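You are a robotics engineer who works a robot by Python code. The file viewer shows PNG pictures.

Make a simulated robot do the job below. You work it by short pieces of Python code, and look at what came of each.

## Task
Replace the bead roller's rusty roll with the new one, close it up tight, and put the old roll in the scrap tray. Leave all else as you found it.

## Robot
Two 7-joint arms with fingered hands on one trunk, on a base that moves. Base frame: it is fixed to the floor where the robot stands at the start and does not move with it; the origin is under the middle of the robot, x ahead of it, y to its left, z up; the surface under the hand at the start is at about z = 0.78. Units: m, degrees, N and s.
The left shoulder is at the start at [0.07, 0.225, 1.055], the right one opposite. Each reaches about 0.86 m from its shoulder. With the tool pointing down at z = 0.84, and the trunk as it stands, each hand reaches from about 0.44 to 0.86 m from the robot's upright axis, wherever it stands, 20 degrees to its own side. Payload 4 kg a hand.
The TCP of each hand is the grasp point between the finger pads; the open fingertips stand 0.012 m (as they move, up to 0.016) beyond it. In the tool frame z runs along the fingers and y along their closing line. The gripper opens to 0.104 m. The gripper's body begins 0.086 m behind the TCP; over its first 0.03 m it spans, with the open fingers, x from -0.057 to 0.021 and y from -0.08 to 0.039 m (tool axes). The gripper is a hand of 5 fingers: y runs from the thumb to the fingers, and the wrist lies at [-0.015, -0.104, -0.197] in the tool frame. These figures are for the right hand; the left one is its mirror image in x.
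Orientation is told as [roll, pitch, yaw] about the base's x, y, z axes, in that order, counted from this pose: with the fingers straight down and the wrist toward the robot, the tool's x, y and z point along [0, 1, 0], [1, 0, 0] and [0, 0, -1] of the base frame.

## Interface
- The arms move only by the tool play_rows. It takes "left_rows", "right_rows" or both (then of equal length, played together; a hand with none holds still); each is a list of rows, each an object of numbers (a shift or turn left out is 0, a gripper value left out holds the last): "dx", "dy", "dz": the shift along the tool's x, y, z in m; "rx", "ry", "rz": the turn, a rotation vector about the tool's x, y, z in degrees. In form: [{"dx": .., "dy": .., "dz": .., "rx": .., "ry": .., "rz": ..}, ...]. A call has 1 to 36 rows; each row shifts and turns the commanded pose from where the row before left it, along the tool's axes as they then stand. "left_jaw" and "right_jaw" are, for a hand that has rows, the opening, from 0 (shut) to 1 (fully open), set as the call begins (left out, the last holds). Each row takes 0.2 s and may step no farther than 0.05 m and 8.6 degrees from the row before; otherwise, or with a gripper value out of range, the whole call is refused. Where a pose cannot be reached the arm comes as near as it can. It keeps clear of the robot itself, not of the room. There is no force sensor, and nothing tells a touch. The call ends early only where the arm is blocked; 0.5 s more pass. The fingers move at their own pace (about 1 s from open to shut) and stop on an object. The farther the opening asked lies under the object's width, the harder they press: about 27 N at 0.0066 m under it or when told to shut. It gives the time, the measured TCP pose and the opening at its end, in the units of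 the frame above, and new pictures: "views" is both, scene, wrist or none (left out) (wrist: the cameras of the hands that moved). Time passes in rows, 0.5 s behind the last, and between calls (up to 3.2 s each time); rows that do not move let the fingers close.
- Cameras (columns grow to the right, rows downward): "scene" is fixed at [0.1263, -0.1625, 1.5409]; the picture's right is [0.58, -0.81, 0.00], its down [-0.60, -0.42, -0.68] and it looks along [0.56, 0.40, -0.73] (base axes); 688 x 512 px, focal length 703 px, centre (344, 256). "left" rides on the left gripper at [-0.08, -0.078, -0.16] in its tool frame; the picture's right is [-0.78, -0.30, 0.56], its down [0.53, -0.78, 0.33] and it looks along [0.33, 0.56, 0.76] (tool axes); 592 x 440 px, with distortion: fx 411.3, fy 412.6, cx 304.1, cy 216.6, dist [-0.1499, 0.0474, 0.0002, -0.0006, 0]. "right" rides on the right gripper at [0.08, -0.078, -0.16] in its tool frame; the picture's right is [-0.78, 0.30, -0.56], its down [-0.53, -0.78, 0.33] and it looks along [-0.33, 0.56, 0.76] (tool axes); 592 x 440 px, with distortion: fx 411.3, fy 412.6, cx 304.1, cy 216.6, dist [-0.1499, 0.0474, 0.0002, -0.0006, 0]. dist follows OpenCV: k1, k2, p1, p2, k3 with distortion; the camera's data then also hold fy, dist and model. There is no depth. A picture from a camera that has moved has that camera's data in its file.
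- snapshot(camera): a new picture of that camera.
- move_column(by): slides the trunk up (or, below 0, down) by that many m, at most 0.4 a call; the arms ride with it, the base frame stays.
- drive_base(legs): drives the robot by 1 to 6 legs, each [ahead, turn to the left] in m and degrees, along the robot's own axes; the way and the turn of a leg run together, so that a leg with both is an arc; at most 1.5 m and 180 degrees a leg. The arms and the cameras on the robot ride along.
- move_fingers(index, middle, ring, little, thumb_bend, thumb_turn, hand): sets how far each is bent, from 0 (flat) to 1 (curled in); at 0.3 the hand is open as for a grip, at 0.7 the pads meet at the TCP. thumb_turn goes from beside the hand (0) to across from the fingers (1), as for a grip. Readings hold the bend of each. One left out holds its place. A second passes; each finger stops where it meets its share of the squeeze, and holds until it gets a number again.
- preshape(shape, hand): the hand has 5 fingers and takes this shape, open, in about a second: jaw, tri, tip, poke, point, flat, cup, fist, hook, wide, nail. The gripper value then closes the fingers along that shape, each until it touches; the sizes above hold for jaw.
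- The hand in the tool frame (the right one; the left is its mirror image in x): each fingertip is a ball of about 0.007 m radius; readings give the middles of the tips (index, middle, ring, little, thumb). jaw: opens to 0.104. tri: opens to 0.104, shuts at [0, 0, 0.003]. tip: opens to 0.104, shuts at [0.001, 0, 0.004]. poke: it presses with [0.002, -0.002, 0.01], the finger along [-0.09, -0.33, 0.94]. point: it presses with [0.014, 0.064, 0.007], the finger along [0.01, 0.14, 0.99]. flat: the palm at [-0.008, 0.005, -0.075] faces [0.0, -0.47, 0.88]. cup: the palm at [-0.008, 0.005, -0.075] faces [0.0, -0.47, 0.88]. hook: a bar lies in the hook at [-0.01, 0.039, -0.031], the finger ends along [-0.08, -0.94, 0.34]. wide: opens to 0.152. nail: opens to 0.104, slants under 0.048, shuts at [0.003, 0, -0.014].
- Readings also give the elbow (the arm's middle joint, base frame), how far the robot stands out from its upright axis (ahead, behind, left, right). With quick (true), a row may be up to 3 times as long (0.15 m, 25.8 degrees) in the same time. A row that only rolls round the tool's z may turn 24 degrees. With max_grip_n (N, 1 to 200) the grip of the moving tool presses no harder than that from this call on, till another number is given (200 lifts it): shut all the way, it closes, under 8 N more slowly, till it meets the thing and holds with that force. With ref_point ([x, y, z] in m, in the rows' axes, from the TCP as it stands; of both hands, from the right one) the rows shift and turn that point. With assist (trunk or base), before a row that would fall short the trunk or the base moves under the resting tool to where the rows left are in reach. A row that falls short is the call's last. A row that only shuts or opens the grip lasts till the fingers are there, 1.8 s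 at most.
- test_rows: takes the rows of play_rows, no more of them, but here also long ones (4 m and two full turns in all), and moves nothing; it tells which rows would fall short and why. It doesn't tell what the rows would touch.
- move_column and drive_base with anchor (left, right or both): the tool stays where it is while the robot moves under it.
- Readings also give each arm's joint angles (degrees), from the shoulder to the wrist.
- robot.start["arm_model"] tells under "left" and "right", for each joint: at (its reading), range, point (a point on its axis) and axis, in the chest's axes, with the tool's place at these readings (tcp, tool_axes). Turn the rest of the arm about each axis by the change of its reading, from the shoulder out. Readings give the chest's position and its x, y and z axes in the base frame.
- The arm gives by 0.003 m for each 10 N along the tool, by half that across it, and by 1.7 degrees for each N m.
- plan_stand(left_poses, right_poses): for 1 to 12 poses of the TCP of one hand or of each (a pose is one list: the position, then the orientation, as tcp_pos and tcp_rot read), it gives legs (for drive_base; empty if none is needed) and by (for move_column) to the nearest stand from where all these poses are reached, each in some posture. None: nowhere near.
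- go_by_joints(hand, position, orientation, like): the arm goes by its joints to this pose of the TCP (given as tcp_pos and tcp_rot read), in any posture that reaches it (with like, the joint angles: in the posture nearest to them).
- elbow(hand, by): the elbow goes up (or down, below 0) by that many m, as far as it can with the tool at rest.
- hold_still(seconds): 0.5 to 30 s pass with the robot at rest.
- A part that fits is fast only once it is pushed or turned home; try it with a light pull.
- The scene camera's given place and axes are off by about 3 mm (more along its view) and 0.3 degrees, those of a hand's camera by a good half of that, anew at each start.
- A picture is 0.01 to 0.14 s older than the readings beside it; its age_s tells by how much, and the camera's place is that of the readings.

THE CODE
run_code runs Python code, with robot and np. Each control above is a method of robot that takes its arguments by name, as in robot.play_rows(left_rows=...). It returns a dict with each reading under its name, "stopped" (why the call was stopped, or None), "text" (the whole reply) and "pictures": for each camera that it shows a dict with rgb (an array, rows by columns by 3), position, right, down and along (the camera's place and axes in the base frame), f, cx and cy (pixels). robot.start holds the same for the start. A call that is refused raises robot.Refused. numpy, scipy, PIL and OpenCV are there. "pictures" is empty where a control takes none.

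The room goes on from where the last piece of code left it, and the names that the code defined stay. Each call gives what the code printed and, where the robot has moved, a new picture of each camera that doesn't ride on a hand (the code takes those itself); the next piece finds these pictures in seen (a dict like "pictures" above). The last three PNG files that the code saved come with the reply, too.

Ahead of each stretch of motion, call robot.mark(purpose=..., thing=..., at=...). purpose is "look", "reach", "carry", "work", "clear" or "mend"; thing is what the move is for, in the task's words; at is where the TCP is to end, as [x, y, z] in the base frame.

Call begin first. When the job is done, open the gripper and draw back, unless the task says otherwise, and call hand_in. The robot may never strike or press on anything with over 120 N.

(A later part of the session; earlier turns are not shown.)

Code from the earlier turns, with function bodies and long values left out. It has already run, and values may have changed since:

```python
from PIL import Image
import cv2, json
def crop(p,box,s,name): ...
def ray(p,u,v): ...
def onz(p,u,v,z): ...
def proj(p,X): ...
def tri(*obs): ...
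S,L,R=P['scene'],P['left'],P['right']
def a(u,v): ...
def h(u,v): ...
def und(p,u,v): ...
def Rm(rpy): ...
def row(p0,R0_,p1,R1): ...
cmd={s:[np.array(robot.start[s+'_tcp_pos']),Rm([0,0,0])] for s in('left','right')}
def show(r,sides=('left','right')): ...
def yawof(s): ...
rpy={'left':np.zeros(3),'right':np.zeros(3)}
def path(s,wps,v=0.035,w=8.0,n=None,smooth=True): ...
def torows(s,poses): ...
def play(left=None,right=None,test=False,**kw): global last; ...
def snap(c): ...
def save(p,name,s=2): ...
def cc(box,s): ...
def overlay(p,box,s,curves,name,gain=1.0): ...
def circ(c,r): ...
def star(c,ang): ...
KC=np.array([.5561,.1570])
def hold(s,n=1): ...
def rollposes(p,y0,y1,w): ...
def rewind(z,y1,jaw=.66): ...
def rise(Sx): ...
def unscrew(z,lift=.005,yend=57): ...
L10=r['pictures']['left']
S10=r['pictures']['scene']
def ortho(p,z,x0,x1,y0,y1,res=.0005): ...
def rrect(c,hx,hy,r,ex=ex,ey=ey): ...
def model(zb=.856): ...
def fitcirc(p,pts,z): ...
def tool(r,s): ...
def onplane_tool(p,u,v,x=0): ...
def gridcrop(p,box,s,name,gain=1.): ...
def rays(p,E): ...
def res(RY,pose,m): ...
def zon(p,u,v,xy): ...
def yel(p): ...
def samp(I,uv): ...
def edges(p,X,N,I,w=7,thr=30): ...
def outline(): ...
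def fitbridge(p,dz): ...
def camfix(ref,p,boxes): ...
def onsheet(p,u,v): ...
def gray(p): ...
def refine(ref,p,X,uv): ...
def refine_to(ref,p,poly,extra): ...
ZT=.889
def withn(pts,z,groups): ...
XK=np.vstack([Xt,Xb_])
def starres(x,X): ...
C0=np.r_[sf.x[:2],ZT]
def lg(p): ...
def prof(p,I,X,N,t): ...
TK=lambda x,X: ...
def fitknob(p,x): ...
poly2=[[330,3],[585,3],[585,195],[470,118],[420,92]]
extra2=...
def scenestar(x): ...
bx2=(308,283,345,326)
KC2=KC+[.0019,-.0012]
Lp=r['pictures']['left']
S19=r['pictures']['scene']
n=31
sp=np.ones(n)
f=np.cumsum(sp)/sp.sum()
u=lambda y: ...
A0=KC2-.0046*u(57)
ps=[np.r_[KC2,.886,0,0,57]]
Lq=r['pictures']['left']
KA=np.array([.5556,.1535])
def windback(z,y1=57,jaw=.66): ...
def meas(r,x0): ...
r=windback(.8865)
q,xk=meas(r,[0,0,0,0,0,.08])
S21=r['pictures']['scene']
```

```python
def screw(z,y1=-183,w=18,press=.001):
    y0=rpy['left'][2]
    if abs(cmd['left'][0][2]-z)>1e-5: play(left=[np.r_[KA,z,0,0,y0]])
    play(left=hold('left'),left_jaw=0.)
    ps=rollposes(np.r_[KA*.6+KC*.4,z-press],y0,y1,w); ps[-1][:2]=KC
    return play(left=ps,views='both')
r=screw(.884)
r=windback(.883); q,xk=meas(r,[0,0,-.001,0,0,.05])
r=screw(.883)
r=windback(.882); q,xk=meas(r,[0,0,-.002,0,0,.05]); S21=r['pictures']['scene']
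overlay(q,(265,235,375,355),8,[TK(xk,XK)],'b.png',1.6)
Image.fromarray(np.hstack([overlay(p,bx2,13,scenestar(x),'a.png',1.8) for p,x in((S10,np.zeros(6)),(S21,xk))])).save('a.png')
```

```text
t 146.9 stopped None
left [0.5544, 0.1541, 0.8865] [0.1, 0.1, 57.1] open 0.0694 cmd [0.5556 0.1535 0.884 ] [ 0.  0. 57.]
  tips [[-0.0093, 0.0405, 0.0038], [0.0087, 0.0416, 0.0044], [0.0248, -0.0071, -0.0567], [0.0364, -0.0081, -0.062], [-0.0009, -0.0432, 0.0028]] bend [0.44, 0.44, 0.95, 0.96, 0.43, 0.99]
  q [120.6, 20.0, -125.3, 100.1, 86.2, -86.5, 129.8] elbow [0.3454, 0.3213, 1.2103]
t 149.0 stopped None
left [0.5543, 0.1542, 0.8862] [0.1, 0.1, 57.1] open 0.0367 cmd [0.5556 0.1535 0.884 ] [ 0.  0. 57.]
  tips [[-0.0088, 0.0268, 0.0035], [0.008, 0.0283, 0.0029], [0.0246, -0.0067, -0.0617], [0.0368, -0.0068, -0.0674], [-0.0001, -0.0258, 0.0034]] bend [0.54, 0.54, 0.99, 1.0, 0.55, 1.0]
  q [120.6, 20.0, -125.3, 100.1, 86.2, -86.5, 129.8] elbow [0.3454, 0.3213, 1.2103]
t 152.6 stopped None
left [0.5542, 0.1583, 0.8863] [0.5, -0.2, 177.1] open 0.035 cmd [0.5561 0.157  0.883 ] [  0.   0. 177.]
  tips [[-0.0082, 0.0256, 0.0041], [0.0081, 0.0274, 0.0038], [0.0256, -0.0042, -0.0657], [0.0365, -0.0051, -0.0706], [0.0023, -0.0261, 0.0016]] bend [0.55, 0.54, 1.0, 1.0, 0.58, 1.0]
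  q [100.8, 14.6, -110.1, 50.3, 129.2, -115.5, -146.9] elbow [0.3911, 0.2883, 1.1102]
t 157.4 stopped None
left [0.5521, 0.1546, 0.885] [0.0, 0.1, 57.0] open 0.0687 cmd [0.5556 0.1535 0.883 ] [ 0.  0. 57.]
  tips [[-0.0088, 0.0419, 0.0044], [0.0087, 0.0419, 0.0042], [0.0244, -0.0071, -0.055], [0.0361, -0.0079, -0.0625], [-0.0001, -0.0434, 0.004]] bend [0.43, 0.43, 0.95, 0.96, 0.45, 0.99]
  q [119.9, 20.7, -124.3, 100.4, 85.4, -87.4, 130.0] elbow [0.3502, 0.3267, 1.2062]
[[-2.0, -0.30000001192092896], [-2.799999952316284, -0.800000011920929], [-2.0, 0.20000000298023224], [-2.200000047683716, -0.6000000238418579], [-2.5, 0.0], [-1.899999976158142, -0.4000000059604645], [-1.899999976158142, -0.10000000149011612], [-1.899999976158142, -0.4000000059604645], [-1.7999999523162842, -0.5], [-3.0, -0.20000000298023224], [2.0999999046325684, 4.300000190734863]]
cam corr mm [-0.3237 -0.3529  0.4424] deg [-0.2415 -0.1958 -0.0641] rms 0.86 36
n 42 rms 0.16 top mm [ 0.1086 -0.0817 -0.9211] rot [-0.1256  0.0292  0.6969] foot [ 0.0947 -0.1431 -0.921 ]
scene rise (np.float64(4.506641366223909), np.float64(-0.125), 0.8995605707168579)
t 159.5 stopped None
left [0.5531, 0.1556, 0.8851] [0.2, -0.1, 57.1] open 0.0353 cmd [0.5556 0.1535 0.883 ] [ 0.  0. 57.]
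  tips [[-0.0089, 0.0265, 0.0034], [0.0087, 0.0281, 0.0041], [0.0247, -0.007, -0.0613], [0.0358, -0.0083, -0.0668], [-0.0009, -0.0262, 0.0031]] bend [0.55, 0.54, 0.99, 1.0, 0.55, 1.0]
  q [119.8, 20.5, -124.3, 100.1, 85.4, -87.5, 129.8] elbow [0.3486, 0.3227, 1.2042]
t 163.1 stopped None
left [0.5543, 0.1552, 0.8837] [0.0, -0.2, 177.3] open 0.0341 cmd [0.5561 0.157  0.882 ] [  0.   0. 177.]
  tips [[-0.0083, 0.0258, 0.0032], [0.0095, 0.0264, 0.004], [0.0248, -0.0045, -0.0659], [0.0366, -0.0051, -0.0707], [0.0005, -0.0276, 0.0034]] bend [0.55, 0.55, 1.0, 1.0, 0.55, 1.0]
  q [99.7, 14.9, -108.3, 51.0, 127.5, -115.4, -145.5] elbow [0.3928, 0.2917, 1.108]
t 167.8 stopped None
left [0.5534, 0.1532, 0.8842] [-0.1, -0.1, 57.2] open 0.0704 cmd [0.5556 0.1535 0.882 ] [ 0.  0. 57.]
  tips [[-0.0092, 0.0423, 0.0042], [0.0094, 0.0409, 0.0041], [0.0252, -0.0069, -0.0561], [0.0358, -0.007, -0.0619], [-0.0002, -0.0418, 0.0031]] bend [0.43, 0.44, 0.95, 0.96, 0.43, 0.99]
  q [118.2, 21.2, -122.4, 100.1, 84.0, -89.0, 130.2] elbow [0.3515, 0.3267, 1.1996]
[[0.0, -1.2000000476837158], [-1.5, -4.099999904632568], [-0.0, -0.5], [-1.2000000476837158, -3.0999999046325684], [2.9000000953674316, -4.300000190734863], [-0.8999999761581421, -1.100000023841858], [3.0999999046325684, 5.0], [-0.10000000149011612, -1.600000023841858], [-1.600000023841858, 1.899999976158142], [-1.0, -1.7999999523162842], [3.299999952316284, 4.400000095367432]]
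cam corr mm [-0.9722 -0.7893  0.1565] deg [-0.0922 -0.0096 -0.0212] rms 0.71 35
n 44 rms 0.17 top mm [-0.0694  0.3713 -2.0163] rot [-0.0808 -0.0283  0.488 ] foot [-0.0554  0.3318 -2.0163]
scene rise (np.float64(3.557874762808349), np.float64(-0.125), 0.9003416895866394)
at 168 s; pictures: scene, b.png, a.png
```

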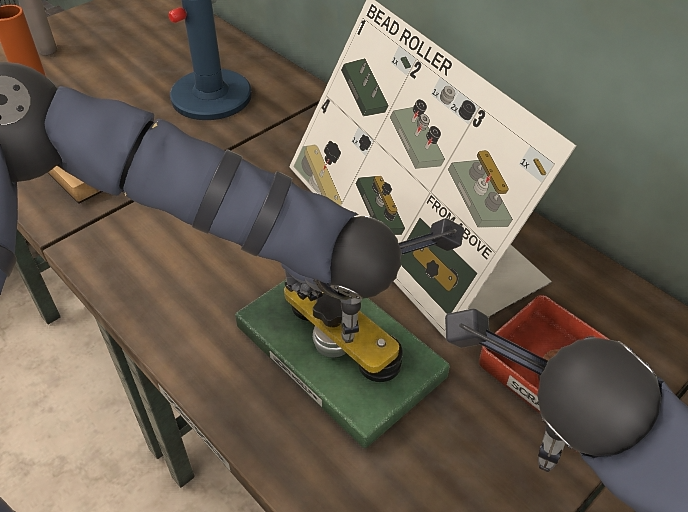

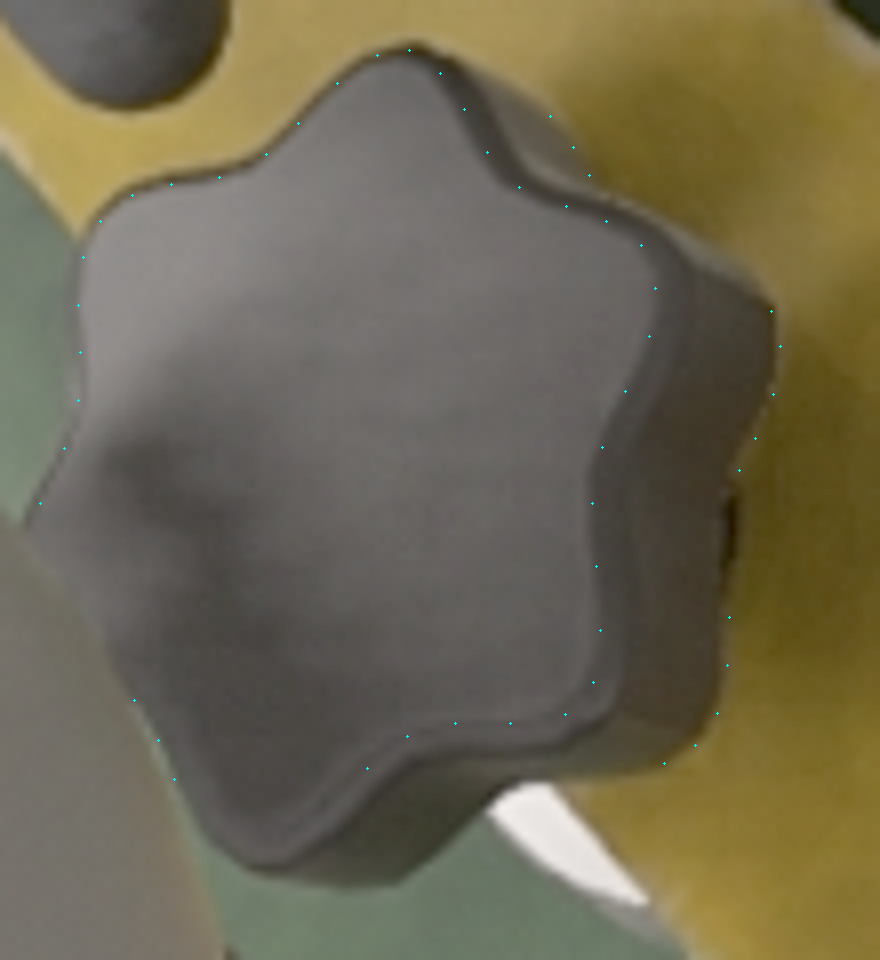

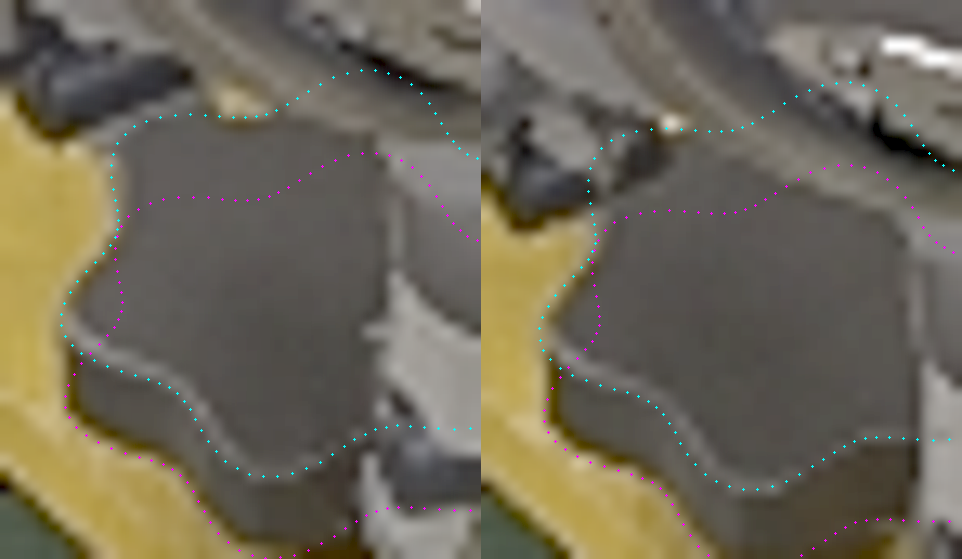

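```python
r=screw(.882)
r=windback(.881); q,xk=meas(r,[0,0,-.003,0,0,.0])
r=screw(.881)
r=windback(.880); q,xk=meas(r,[0,0,-.004,0,0,.0]); S21=r['pictures']['scene']; Lr=r['pictures']['left']
overlay(q,(265,235,375,355),8,[TK(xk,XK)],'b.png',1.6)
Image.fromarray(np.hstack([overlay(p,bx2,13,scenestar(x),'a.png',1.8) for p,x in((S,np.r_[0,0,-.005,0,0,.03]),(S21,xk))])).save('a.png')
```

```text
t 169.9 stopped None
left [0.5541, 0.1543, 0.8841] [0.0, 0.1, 57.1] open 0.0371 cmd [0.5556 0.1535 0.882 ] [ 0.  0. 57.]
  tips [[-0.0101, 0.0281, 0.0038], [0.0076, 0.0287, 0.0038], [0.0254, -0.0065, -0.0603], [0.0358, -0.0075, -0.0665], [0.0, -0.0249, 0.0035]] bend [0.54, 0.53, 0.98, 0.99, 0.56, 1.0]
  q [118.2, 21.2, -122.5, 100.2, 83.9, -88.9, 130.1] elbow [0.3494, 0.33, 1.1989]
t 173.5 stopped None
left [0.5545, 0.1572, 0.8834] [-0.1, 0.0, 177.2] open 0.0349 cmd [0.5561 0.157  0.881 ] [  0.   0. 177.]
  tips [[-0.0088, 0.0268, 0.0044], [0.0088, 0.0285, 0.0028], [0.0262, -0.0041, -0.066], [0.0367, -0.0046, -0.0709], [0.0003, -0.0259, 0.0034]] bend [0.55, 0.54, 1.0, 1.0, 0.56, 1.0]
  q [99.5, 14.8, -108.4, 50.7, 127.0, -115.3, -145.9] elbow [0.3905, 0.2912, 1.1096]
t 178.3 stopped None
left [0.5545, 0.1547, 0.8838] [0.1, -0.1, 57.1] open 0.0703 cmd [0.5556 0.1535 0.881 ] [ 0.  0. 57.]
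  tips [[-0.0097, 0.0401, 0.0045], [0.0088, 0.0405, 0.0044], [0.0246, -0.0072, -0.0557], [0.036, -0.0082, -0.0631], [0.0009, -0.0421, 0.003]] bend [0.43, 0.44, 0.95, 0.96, 0.43, 0.99]
  q [117.7, 21.6, -122.0, 100.0, 83.4, -89.5, 129.8] elbow [0.3526, 0.329, 1.1966]
[[-0.30000001192092896, -0.800000011920929], [-2.799999952316284, -3.9000000953674316], [-0.8999999761581421, -0.699999988079071], [-2.9000000953674316, -3.200000047683716], [0.5, -1.600000023841858], [0.30000001192092896, -1.0], [1.899999976158142, -0.10000000149011612], [0.5, -1.100000023841858], [0.20000000298023224, -0.800000011920929], [-4.099999904632568, -2.5999999046325684], [-0.8999999761581421, -3.700000047683716]]
cam corr mm [-0.5156 -1.7727  1.9171] deg [-0.1124 -0.0113  0.1149] rms 0.48 37
n 44 rms 0.21 top mm [ 0.0026  0.0134 -3.0337] rot [-0.0425  0.0799  1.5046] foot [-0.0361 -0.0079 -3.0337]
scene rise (np.float64(2.1347248576850095), np.float64(-0.125), 0.925613522529602)
t 180.4 stopped None
left [0.5551, 0.154, 0.8836] [0.0, 0.0, 57.0] open 0.0353 cmd [0.5556 0.1535 0.881 ] [ 0.  0. 57.]
  tips [[-0.01, 0.0256, 0.004], [0.0092, 0.027, 0.0034], [0.0251, -0.0075, -0.0587], [0.0357, -0.0074, -0.0674], [0.0, -0.0271, 0.003]] bend [0.55, 0.55, 0.98, 1.0, 0.57, 1.0]
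  q [117.7, 21.6, -122.0, 100.0, 83.3, -89.3, 129.7] elbow [0.3519, 0.3329, 1.1938]
t 184.0 stopped None
left [0.5539, 0.1575, 0.8832] [0.2, -0.2, 177.0] open 0.0342 cmd [0.5561 0.157  0.88  ] [  0.   0. 177.]
  tips [[-0.0081, 0.0264, 0.0048], [0.0088, 0.0268, 0.004], [0.0251, -0.0031, -0.0656], [0.0366, -0.0053, -0.0711], [0.0019, -0.0273, 0.003]] bend [0.55, 0.55, 1.0, 1.0, 0.58, 1.0]
  q [98.9, 15.1, -107.5, 50.8, 126.4, -115.6, -146.0] elbow [0.3911, 0.2942, 1.1094]
t 188.7 stopped None
left [0.5556, 0.1544, 0.882] [-0.2, -0.2, 57.1] open 0.0693 cmd [0.5556 0.1535 0.88  ] [ 0.  0. 57.]
  tips [[-0.0081, 0.041, 0.0044], [0.009, 0.0419, 0.0042], [0.0252, -0.007, -0.0555], [0.0357, -0.0091, -0.0617], [-0.0006, -0.0426, 0.004]] bend [0.43, 0.43, 0.95, 0.96, 0.44, 0.99]
  q [117.7, 21.4, -122.3, 100.2, 83.3, -89.0, 130.3] elbow [0.3506, 0.3294, 1.1953]
[[1.399999976158142, -0.4000000059604645], [2.4000000953674316, -2.0], [3.5, 2.0], [2.5, -1.2999999523162842], [0.8999999761581421, -1.2000000476837158], [-0.20000000298023224, -0.30000001192092896], [1.7999999523162842, 1.2999999523162842], [0.0, -0.4000000059604645], [-0.5, 0.699999988079071], [-0.699999988079071, -2.200000047683716], [5.599999904632568, 4.699999809265137]]
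cam corr mm [-1.5599  0.4456  1.1053] deg [-0.0633 -0.096  -0.0963] rms 0.57 37
n 45 rms 0.24 top mm [-0.0925  0.1833 -3.9864] rot [0.0481 0.1537 0.4326] foot [-0.1678  0.2066 -3.9863]
scene rise (np.float64(1.6603415559772294), np.float64(-0.125), 0.9069110751152039)
at 189 s; pictures: scene, b.png, a.png
```

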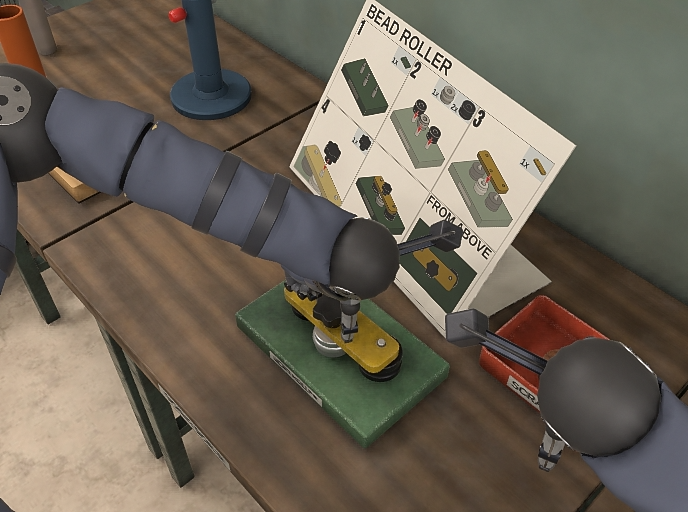

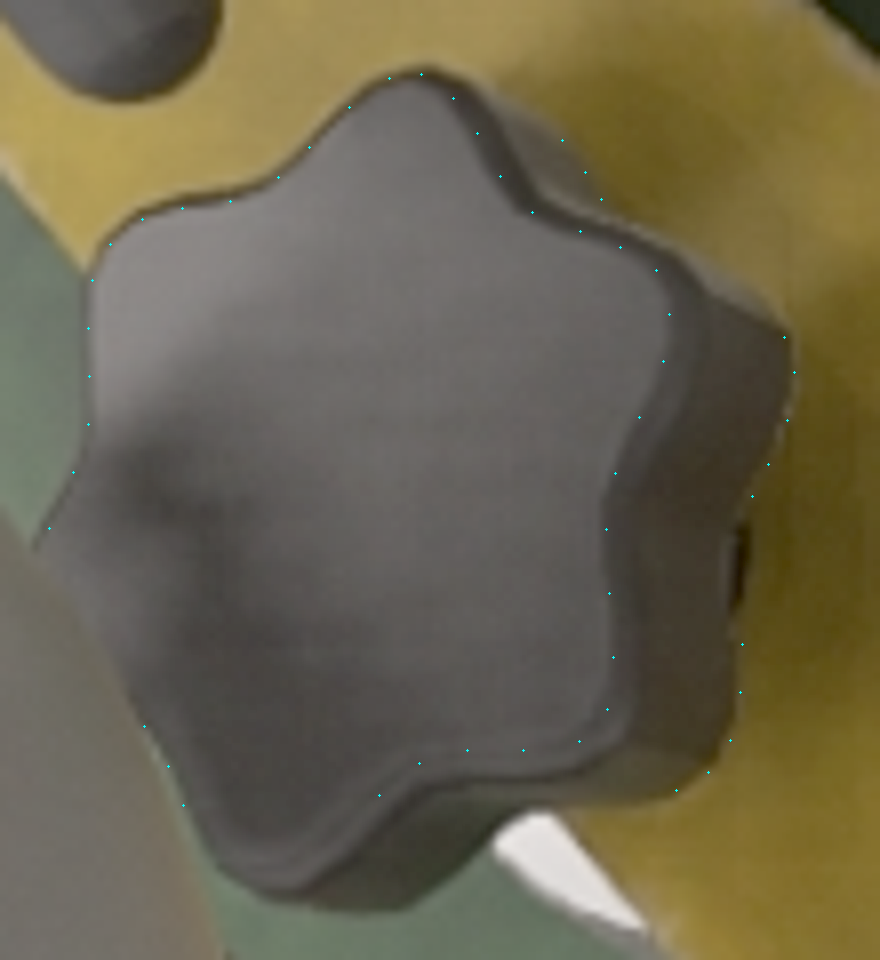

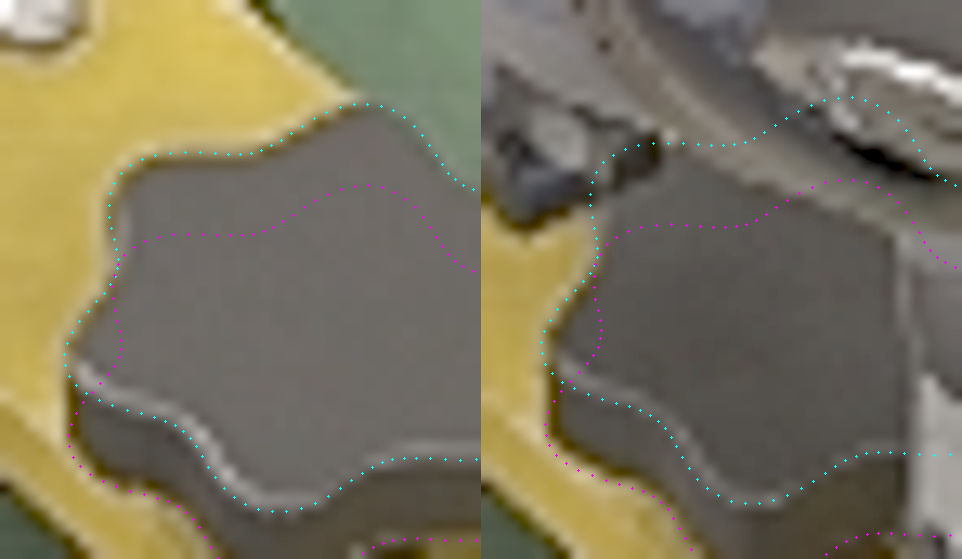

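```python
robot.mark(purpose='work',thing='knob of the bead roller (tighten)',at=[*KC,.879])
r=play(left=hold('left'),left_jaw=0.,views='wrist'); IM=[r['pictures']['left']]
r=play(left=rollposes(np.r_[KA*.6+KC*.4,.8795],57,-93,16),views='both'); IM.append(r['pictures']['left'])
def inhand(p,x0=[0,0,0,0,0,0]): return fitknob(dict(L10,rgb=p['rgb']),x0)
def sheet(IM): Image.fromarray(np.hstack([overlay(x,(260,225,380,365),4,[],'a.png',1.6) for x in IM[-3:]])).save('a.png')
for p in IM: inhand(p,[0,.001,.001,0,0,0])
sheet(IM)
```

```text
t 190.6 stopped None
left [0.5556, 0.1544, 0.8816] [0.0, -0.1, 57.0] open 0.0361 cmd [0.5556 0.1535 0.88  ] [ 0.  0. 57.]
  tips [[-0.009, 0.0257, 0.0044], [0.0084, 0.0286, 0.004], [0.025, -0.007, -0.0599], [0.0357, -0.0072, -0.0657], [0.0004, -0.0267, 0.0039]] bend [0.55, 0.54, 0.98, 0.99, 0.55, 1.0]
  q [117.6, 21.4, -122.4, 100.1, 83.3, -89.0, 130.0] elbow [0.3506, 0.3294, 1.1953]
t 193.3 stopped None
left [0.5537, 0.1536, 0.8823] [-0.1, -0.2, -92.8] open 0.034 cmd [0.5558 0.1549 0.8795] [  0.   0. -93.]
  tips [[-0.008, 0.0259, 0.0038], [0.0091, 0.0267, 0.0038], [0.0246, -0.0052, -0.0654], [0.0372, -0.0068, -0.0698], [-0.002, -0.0287, 0.0028]] bend [0.56, 0.55, 1.0, 1.0, 0.55, 1.0]
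  q [97.0, 43.5, -97.9, 83.0, 127.5, -67.1, -61.1] elbow [0.3229, 0.437, 1.0919]
n 49 rms 0.25 top mm [0.633  0.6363 2.8145] rot [-0.1621 -0.354   0.1136] foot [0.8061 0.5572 2.8151]
n 28 rms 0.37 top mm [ 1.6135 -0.5795  1.158 ] rot [6.8848 5.1328 3.196 ] foot [-0.9778  2.7009  1.4719]
at 193 s; pictures: scene, a.png
```

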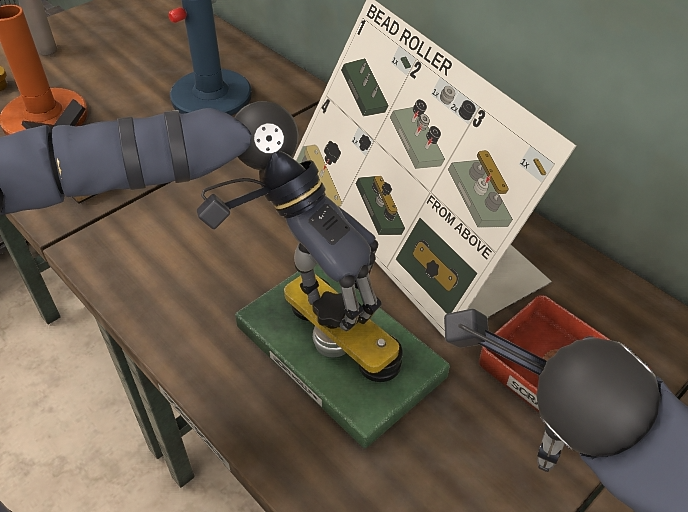

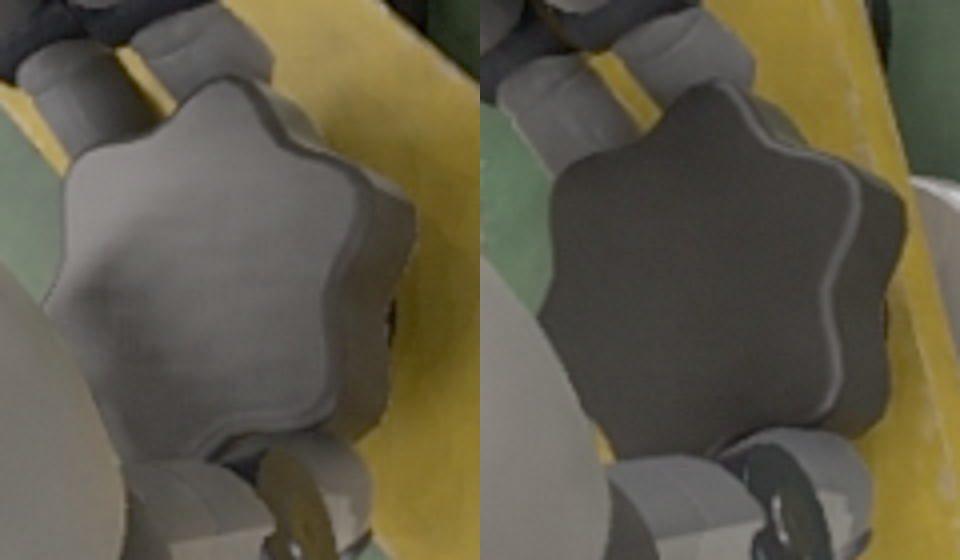

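```python
def step(y1,xy):
    y0=rpy['left'][2]; n=int(np.ceil(abs(y1-y0)/8)); p0=cmd['left'][0].copy(); p1=np.r_[xy,.8795]
    r=play(left=[np.r_[p0+(p1-p0)*t,0,0,y0+(y1-y0)*t] for t in np.arange(1,n+1)/n],views='both'); IM.append(r['pictures']['left'])
    lag=(r['left_tcp_rot'][2]-y1+180)%360-180; print('lag',round(lag,2)); return r,lag
r,lag=step(-133,[.556,.156])
if lag<.6: r,lag=step(-163,KC)
sheet(IM)
```

```text
t 194.7 stopped None
left [0.5533, 0.1549, 0.882] [0.2, -0.4, -132.8] open 0.0332 cmd [0.556  0.156  0.8795] [   0.    0. -133.]
  tips [[-0.0092, 0.0262, 0.0039], [0.0082, 0.026, 0.005], [0.0246, -0.0052, -0.0654], [0.0372, -0.0068, -0.0698], [-0.0007, -0.027, 0.0032]] bend [0.55, 0.55, 1.0, 1.0, 0.55, 1.0]
  q [94.3, 30.2, -94.3, 63.0, 131.3, -95.9, -98.4] elbow [0.3644, 0.3773, 1.0777]
lag 0.2
t 195.8 stopped None
left [0.5546, 0.156, 0.8805] [0.7, -0.5, -162.9] open 0.0332 cmd [0.5561 0.157  0.8795] [   0.    0. -163.]
  tips [[-0.0092, 0.0262, 0.0039], [0.0087, 0.0274, 0.0051], [0.0246, -0.0052, -0.0654], [0.0372, -0.0068, -0.0698], [-0.0006, -0.0273, 0.0029]] bend [0.55, 0.55, 1.0, 1.0, 0.55, 1.0]
  q [93.2, 20.4, -94.2, 52.4, 124.6, -112.8, -125.2] elbow [0.3861, 0.3233, 1.0776]
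lag 0.1
at 196 s; pictures: scene, a.png
```

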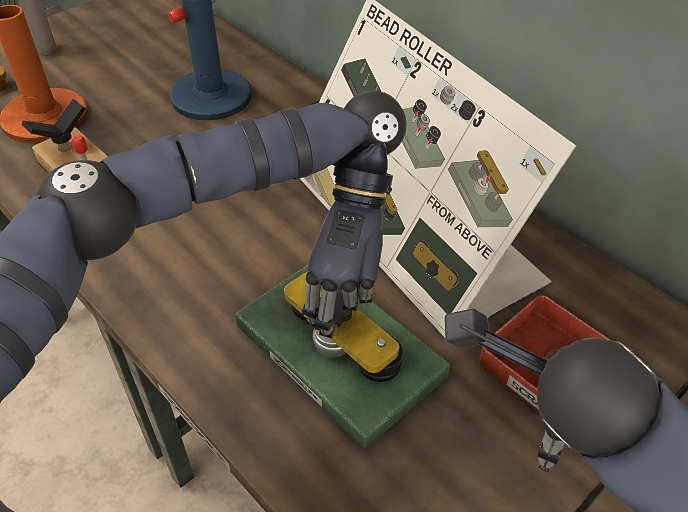

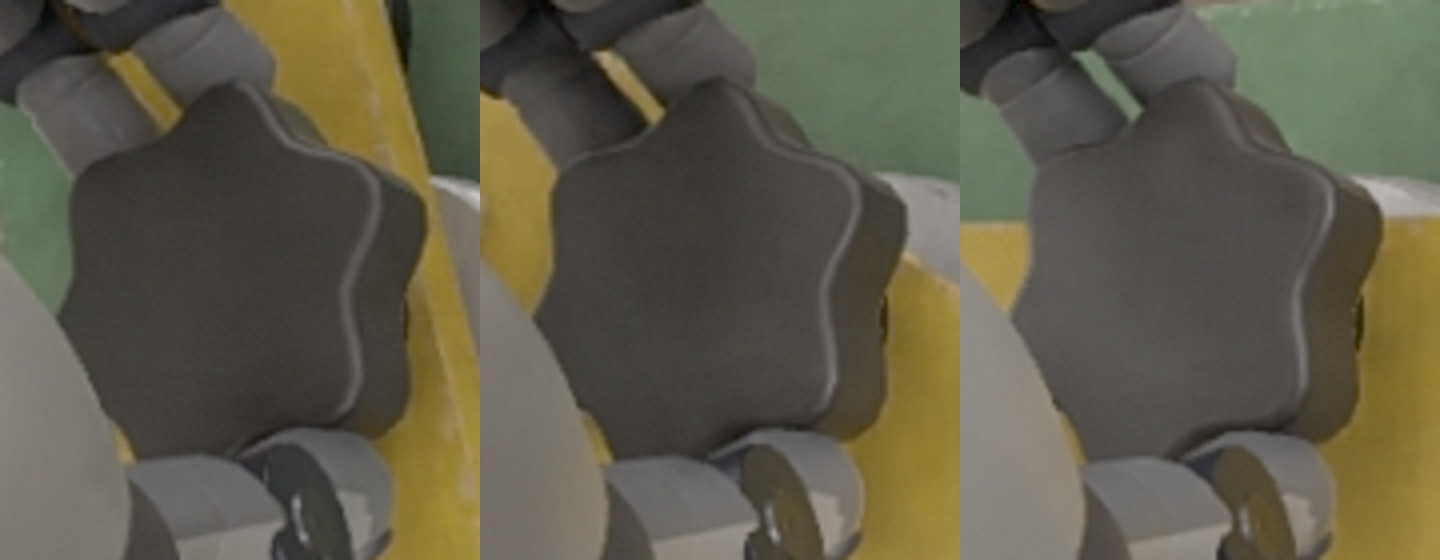

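```python
r,lag=step(-183,KC)
t=play(left=[np.r_[KC,.8795,0,0,y] for y in(-190,-197,-204)],test=True)
if lag<.6 and 'every row' in t['text']: r,lag=step(-198,KC)
sheet(IM)
Image.fromarray(np.hstack([np.array(crop(x,(225,245,465,455),3,'c.png')) for x in(S,r['pictures']['scene'])])).save('c.png')
```

```text
t 196.8 stopped None
left [0.555, 0.1573, 0.8817] [0.7, -0.3, 177.3] open 0.0332 cmd [0.5561 0.157  0.8795] [  0.   0. 177.]
  tips [[-0.0092, 0.0262, 0.0039], [0.0092, 0.027, 0.0048], [0.0246, -0.0052, -0.0654], [0.0372, -0.0068, -0.0698], [0.0013, -0.0273, 0.0031]] bend [0.55, 0.54, 1.0, 1.0, 0.55, 1.0]
  q [100.4, 15.0, -109.6, 50.9, 128.8, -115.1, -146.4] elbow [0.3862, 0.2914, 1.1066]
lag 0.3
3 every row is in reach
left fingertips at the last pose, as now bent (base frame): [[0.535, 0.176, 0.878], [0.527, 0.16, 0.877], [0.549, 0.132, 0.947], [0.546, 0.121, 0.952], [0.579, 0.145, 0.879]]
t 197.7 stopped None
left [0.5551, 0.1571, 0.8816] [0.3, -0.1, 162.0] open 0.0332 cmd [0.5561 0.157  0.8795] [  0.   0. 162.]
  tips [[-0.0092, 0.0262, 0.0039], [0.0092, 0.027, 0.0048], [0.0246, -0.0052, -0.0654], [0.0372, -0.0068, -0.0698], [0.0, -0.0268, 0.0027]] bend [0.55, 0.55, 1.0, 1.0, 0.55, 1.0]
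  q [104.0, 11.7, -117.1, 52.8, 127.6, -115.3, -161.0] elbow [0.3886, 0.2737, 1.1261]
lag 0.0
at 198 s; pictures: scene, a.png, c.png
```

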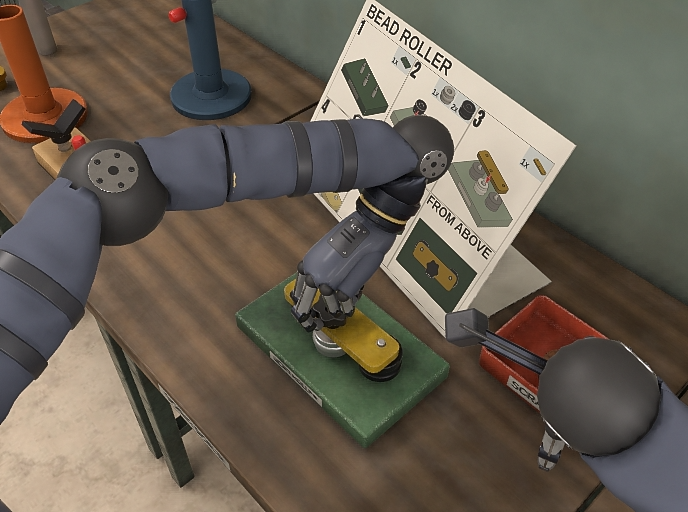

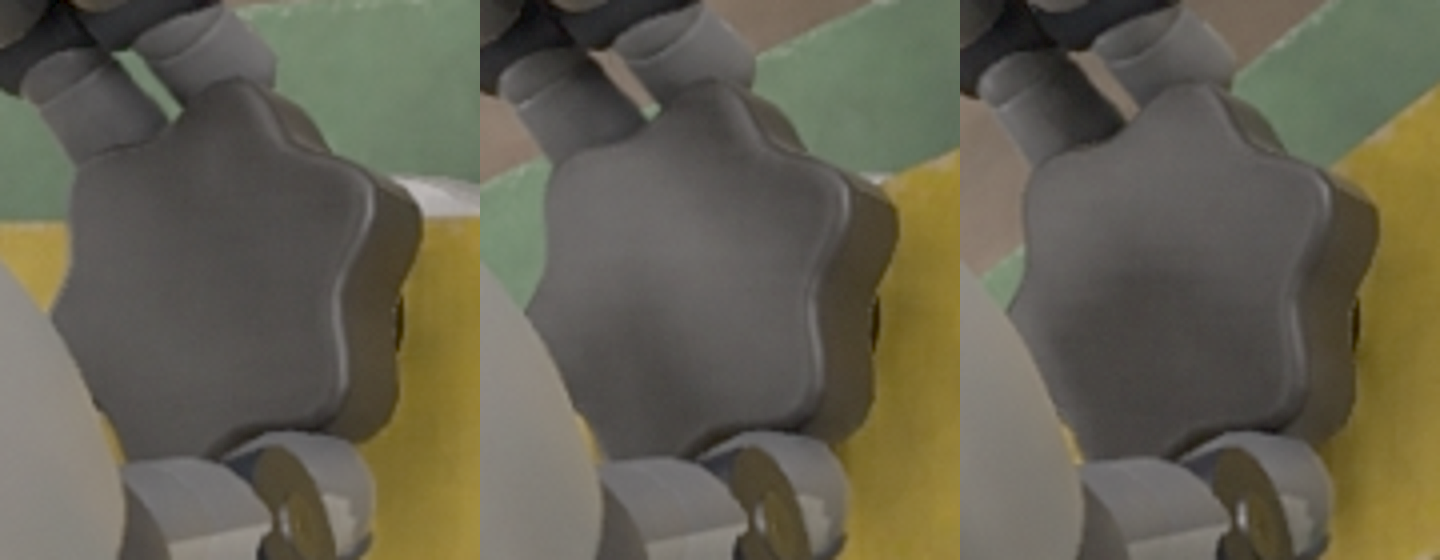

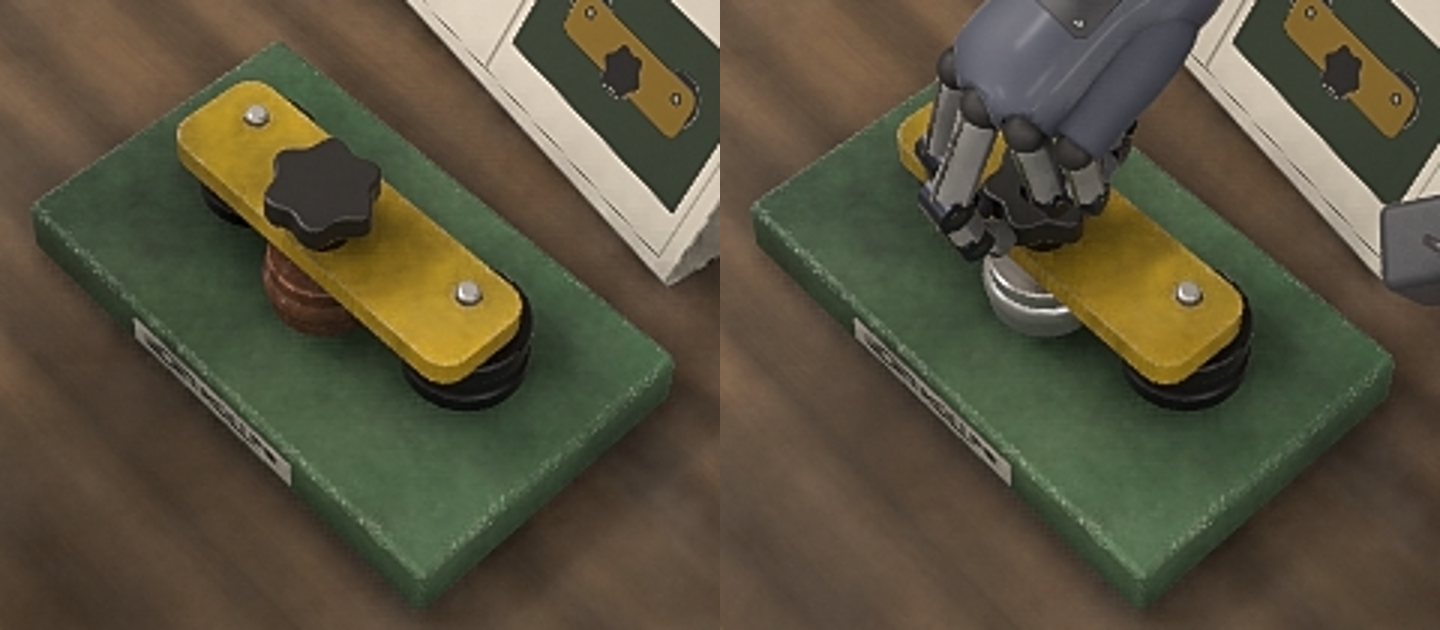

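```python
KM=np.array([.5556,.1548])
ps=hold('left',2)+rollposes(np.r_[KC,.8795],-198,-77,22); ps[-1][:2]=KM
r=play(left=ps,left_jaw=.66,views='both'); S22=r['pictures']['scene']
r=play(left=hold('left'),left_jaw=0.,views='wrist'); IM=[r['pictures']['left']]
r,lag=step(-97,KM)
if lag<.6: r,lag=step(-117,[.5558,.1553])
sheet(IM)
```

```text
t 201.1 stopped None
left [0.5552, 0.1531, 0.8825] [0.0, -0.1, -77.0] open 0.0703 cmd [0.5556 0.1548 0.8795] [  0.   0. -77.]
  tips [[-0.0084, 0.0407, 0.0042], [0.0095, 0.0419, 0.0037], [0.0257, -0.0065, -0.0559], [0.0364, -0.0086, -0.0621], [-0.0007, -0.0428, 0.0032]] bend [0.44, 0.43, 0.95, 0.96, 0.43, 0.99]
  q [112.2, 44.5, -118.6, 90.9, 133.9, -49.7, -49.3] elbow [0.3004, 0.4448, 1.1399]
t 203.2 stopped None
left [0.5554, 0.1535, 0.882] [0.0, -0.1, -77.1] open 0.0347 cmd [0.5556 0.1548 0.8795] [  0.   0. -77.]
  tips [[-0.0093, 0.025, 0.0035], [0.0082, 0.0262, 0.0038], [0.0251, -0.0071, -0.0607], [0.0367, -0.0088, -0.0676], [0.0001, -0.0274, 0.0031]] bend [0.56, 0.56, 0.99, 1.0, 0.55, 1.0]
  q [112.1, 44.5, -118.5, 90.8, 133.8, -49.8, -49.4] elbow [0.3004, 0.4448, 1.1399]
t 204.3 stopped None
left [0.5553, 0.1531, 0.882] [0.2, 0.0, -97.0] open 0.0341 cmd [0.5556 0.1548 0.8795] [  0.   0. -97.]
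  tips [[-0.0093, 0.025, 0.0035], [0.0084, 0.0248, 0.0042], [0.0249, -0.0038, -0.0661], [0.036, -0.0054, -0.0714], [-0.0006, -0.0282, 0.003]] bend [0.56, 0.56, 1.0, 1.0, 0.55, 1.0]
  q [106.0, 40.5, -112.0, 80.9, 139.2, -64.9, -70.9] elbow [0.3241, 0.4253, 1.1222]
lag 0.0
t 205.4 stopped None
left [0.5547, 0.153, 0.882] [0.2, -0.2, -116.9] open 0.0341 cmd [0.5558 0.1553 0.8795] [   0.    0. -117.]
  tips [[-0.0093, 0.025, 0.0035], [0.0099, 0.0246, 0.0039], [0.0249, -0.0038, -0.0661], [0.036, -0.0054, -0.0714], [-0.0006, -0.0282, 0.003]] bend [0.56, 0.56, 1.0, 1.0, 0.55, 1.0]
  q [103.2, 34.5, -109.3, 70.7, 141.8, -80.0, -89.3] elbow [0.3477, 0.396, 1.1077]
lag 0.1
at 205 s; pictures: scene, a.png
```

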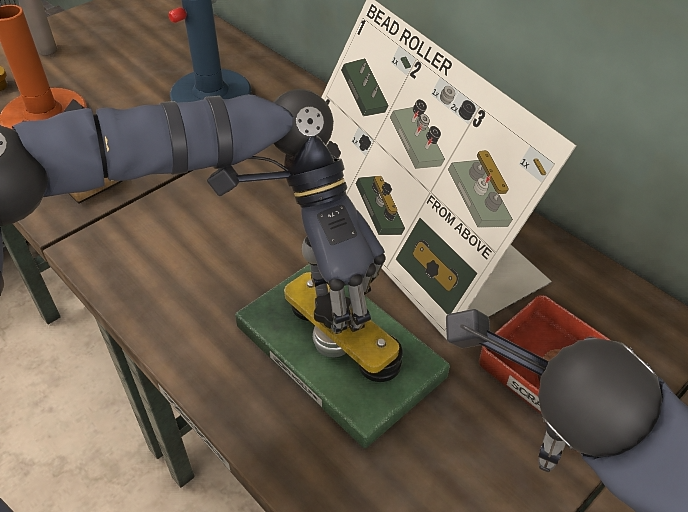

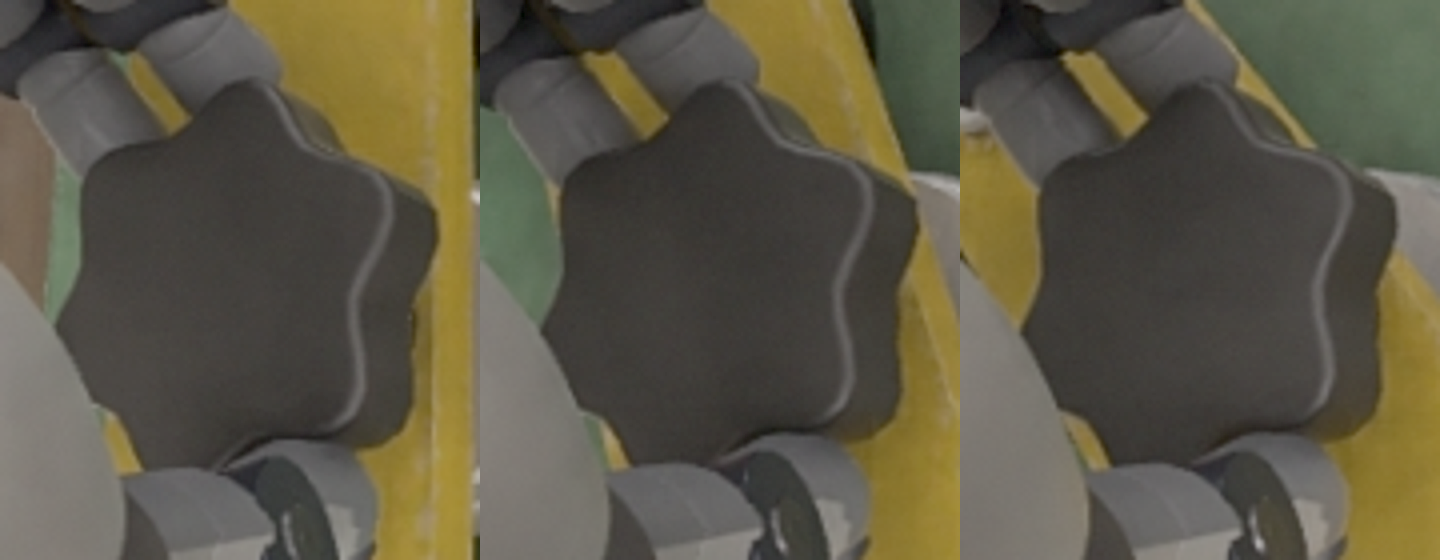

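```python
def handang(p,ref):
    # in-hand turn of the knob from the top face's edges
    A=ortho(dict(L10,rgb=ref['rgb']),ZT,C0[0]-.03,C0[0]+.03,C0[1]-.03,C0[1]+.03,.0002); B=ortho(dict(L10,rgb=p['rgb']),ZT,C0[0]-.035,C0[0]+.035,C0[1]-.035,C0[1]+.035,.0002)
    def f(I):
        I=I.astype(np.float32); d=np.exp(-((I.max(2)-I.min(2))/14)**2)*(1/(1+np.exp((I.mean(2)-62)/5))); return cv2.GaussianBlur(d.astype(np.float32),(0,0),1.5)
    a_,b_=f(A),f(B); yy,xx=np.mgrid[:a_.shape[0],:a_.shape[1]]; mk=(np.hypot(yy-150,xx-150)<135).astype(np.float32)
    best=max((cv2.matchTemplate(b_,cv2.warpAffine(a_,cv2.getRotationMatrix2D((150,150),t,1),a_.shape[::-1]),cv2.TM_CCORR_NORMED,mask=mk).max(),t) for t in np.arange(-10,40,.5)); return best
r,lag=step(-137,[.556,.156])
print([handang(p,IM[0]) for p in IM]); sheet(IM)
Image.fromarray(np.hstack([np.array(crop(x,(225,245,465,455),3,'c.png')) for x in(S,r['pictures']['scene'])])).save('c.png')
```

```text
t 206.3 stopped None
left [0.5544, 0.1542, 0.8826] [0.1, -0.3, -136.8] open 0.0341 cmd [0.556  0.156  0.8795] [   0.    0. -137.]
  tips [[-0.0094, 0.0269, 0.0037], [0.0099, 0.0246, 0.0039], [0.0249, -0.0038, -0.0661], [0.036, -0.0054, -0.0714], [-0.0019, -0.0276, 0.0032]] bend [0.56, 0.56, 1.0, 1.0, 0.55, 1.0]
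  q [100.2, 27.6, -106.2, 61.0, 139.5, -94.8, -105.4] elbow [0.3673, 0.3606, 1.1038]
lag 0.2
[(np.float32(1.0), np.float64(0.0)), (np.float32(0.99500287), np.float64(2.0)), (np.float32(0.9914127), np.float64(2.0)), (np.float32(0.9778221), np.float64(3.5))]
at 206 s; pictures: scene, a.png, c.png
```

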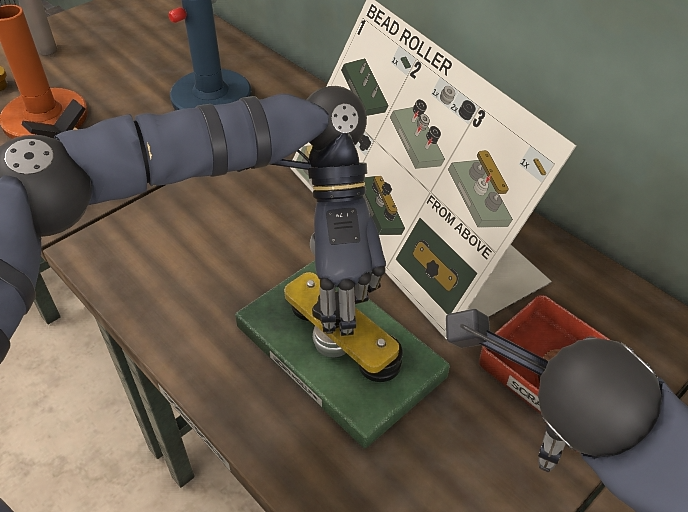

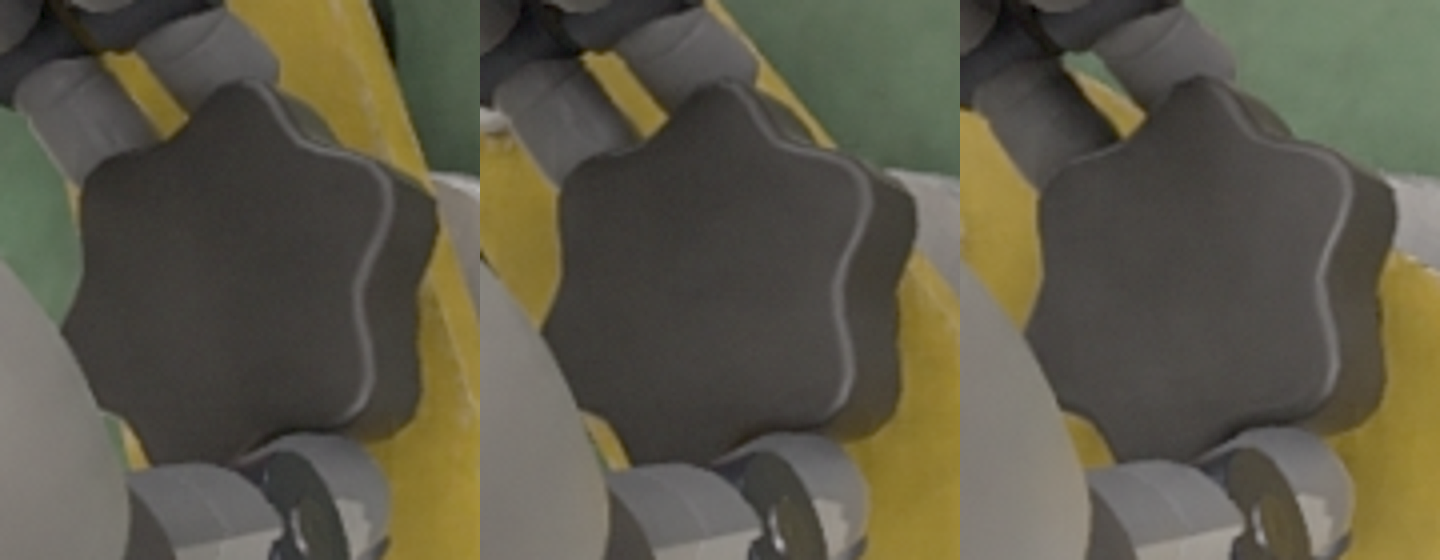

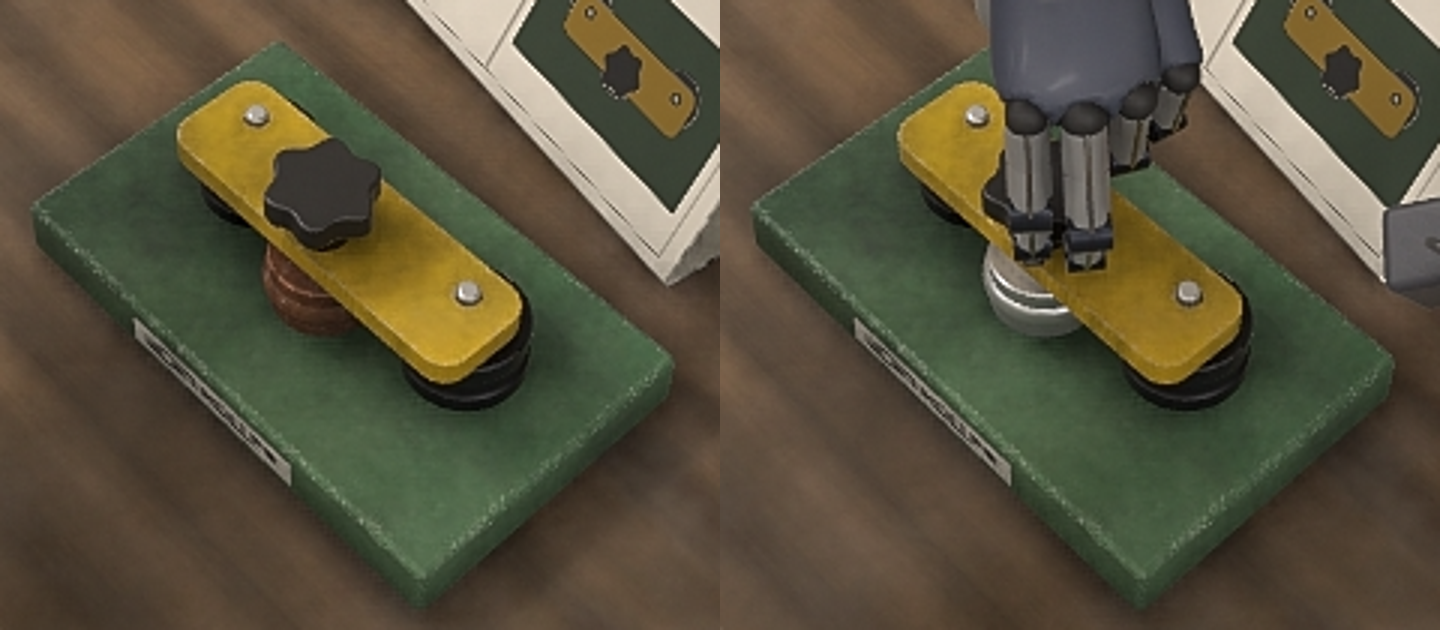

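```python
r,lag=step(-155,KC); a1=handang(IM[-1],IM[-2]); print(a1)
if a1[1]<6 and lag<1: r,lag=step(-173,KC); print(handang(IM[-1],IM[-2]))
sheet(IM)
Image.fromarray(np.hstack([np.array(crop(x,(225,245,465,455),3,'c.png')) for x in(S,r['pictures']['scene'])])).save('c.png')
```

```text
t 207.3 stopped None
left [0.5541, 0.1546, 0.8824] [0.3, -0.4, -154.3] open 0.0343 cmd [0.5561 0.157  0.8795] [   0.    0. -155.]
  tips [[-0.0077, 0.0262, 0.0038], [0.0099, 0.0246, 0.0039], [0.0249, -0.0038, -0.0661], [0.036, -0.0054, -0.0714], [-0.0019, -0.0276, 0.0032]] bend [0.55, 0.56, 1.0, 1.0, 0.55, 1.0]
  q [99.9, 21.9, -106.8, 54.7, 136.9, -105.0, -120.7] elbow [0.3802, 0.3312, 1.1022]
lag 0.7
(np.float32(0.9925053), np.float64(0.5))
t 208.3 stopped None
left [0.5535, 0.1548, 0.8817] [0.2, -0.1, -172.2] open 0.0346 cmd [0.5561 0.157  0.8795] [   0.    0. -173.]
  tips [[-0.0077, 0.0262, 0.0038], [0.0092, 0.025, 0.0037], [0.0249, -0.0038, -0.0661], [0.036, -0.0054, -0.0714], [-0.0019, -0.0276, 0.0032]] bend [0.55, 0.56, 1.0, 1.0, 0.55, 1.0]
  q [99.9, 17.0, -107.7, 51.4, 131.6, -112.6, -136.2] elbow [0.3868, 0.3029, 1.0997]
lag 0.8
(np.float32(0.9914666), np.float64(0.0))
at 208 s; pictures: scene, a.png, c.png
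```

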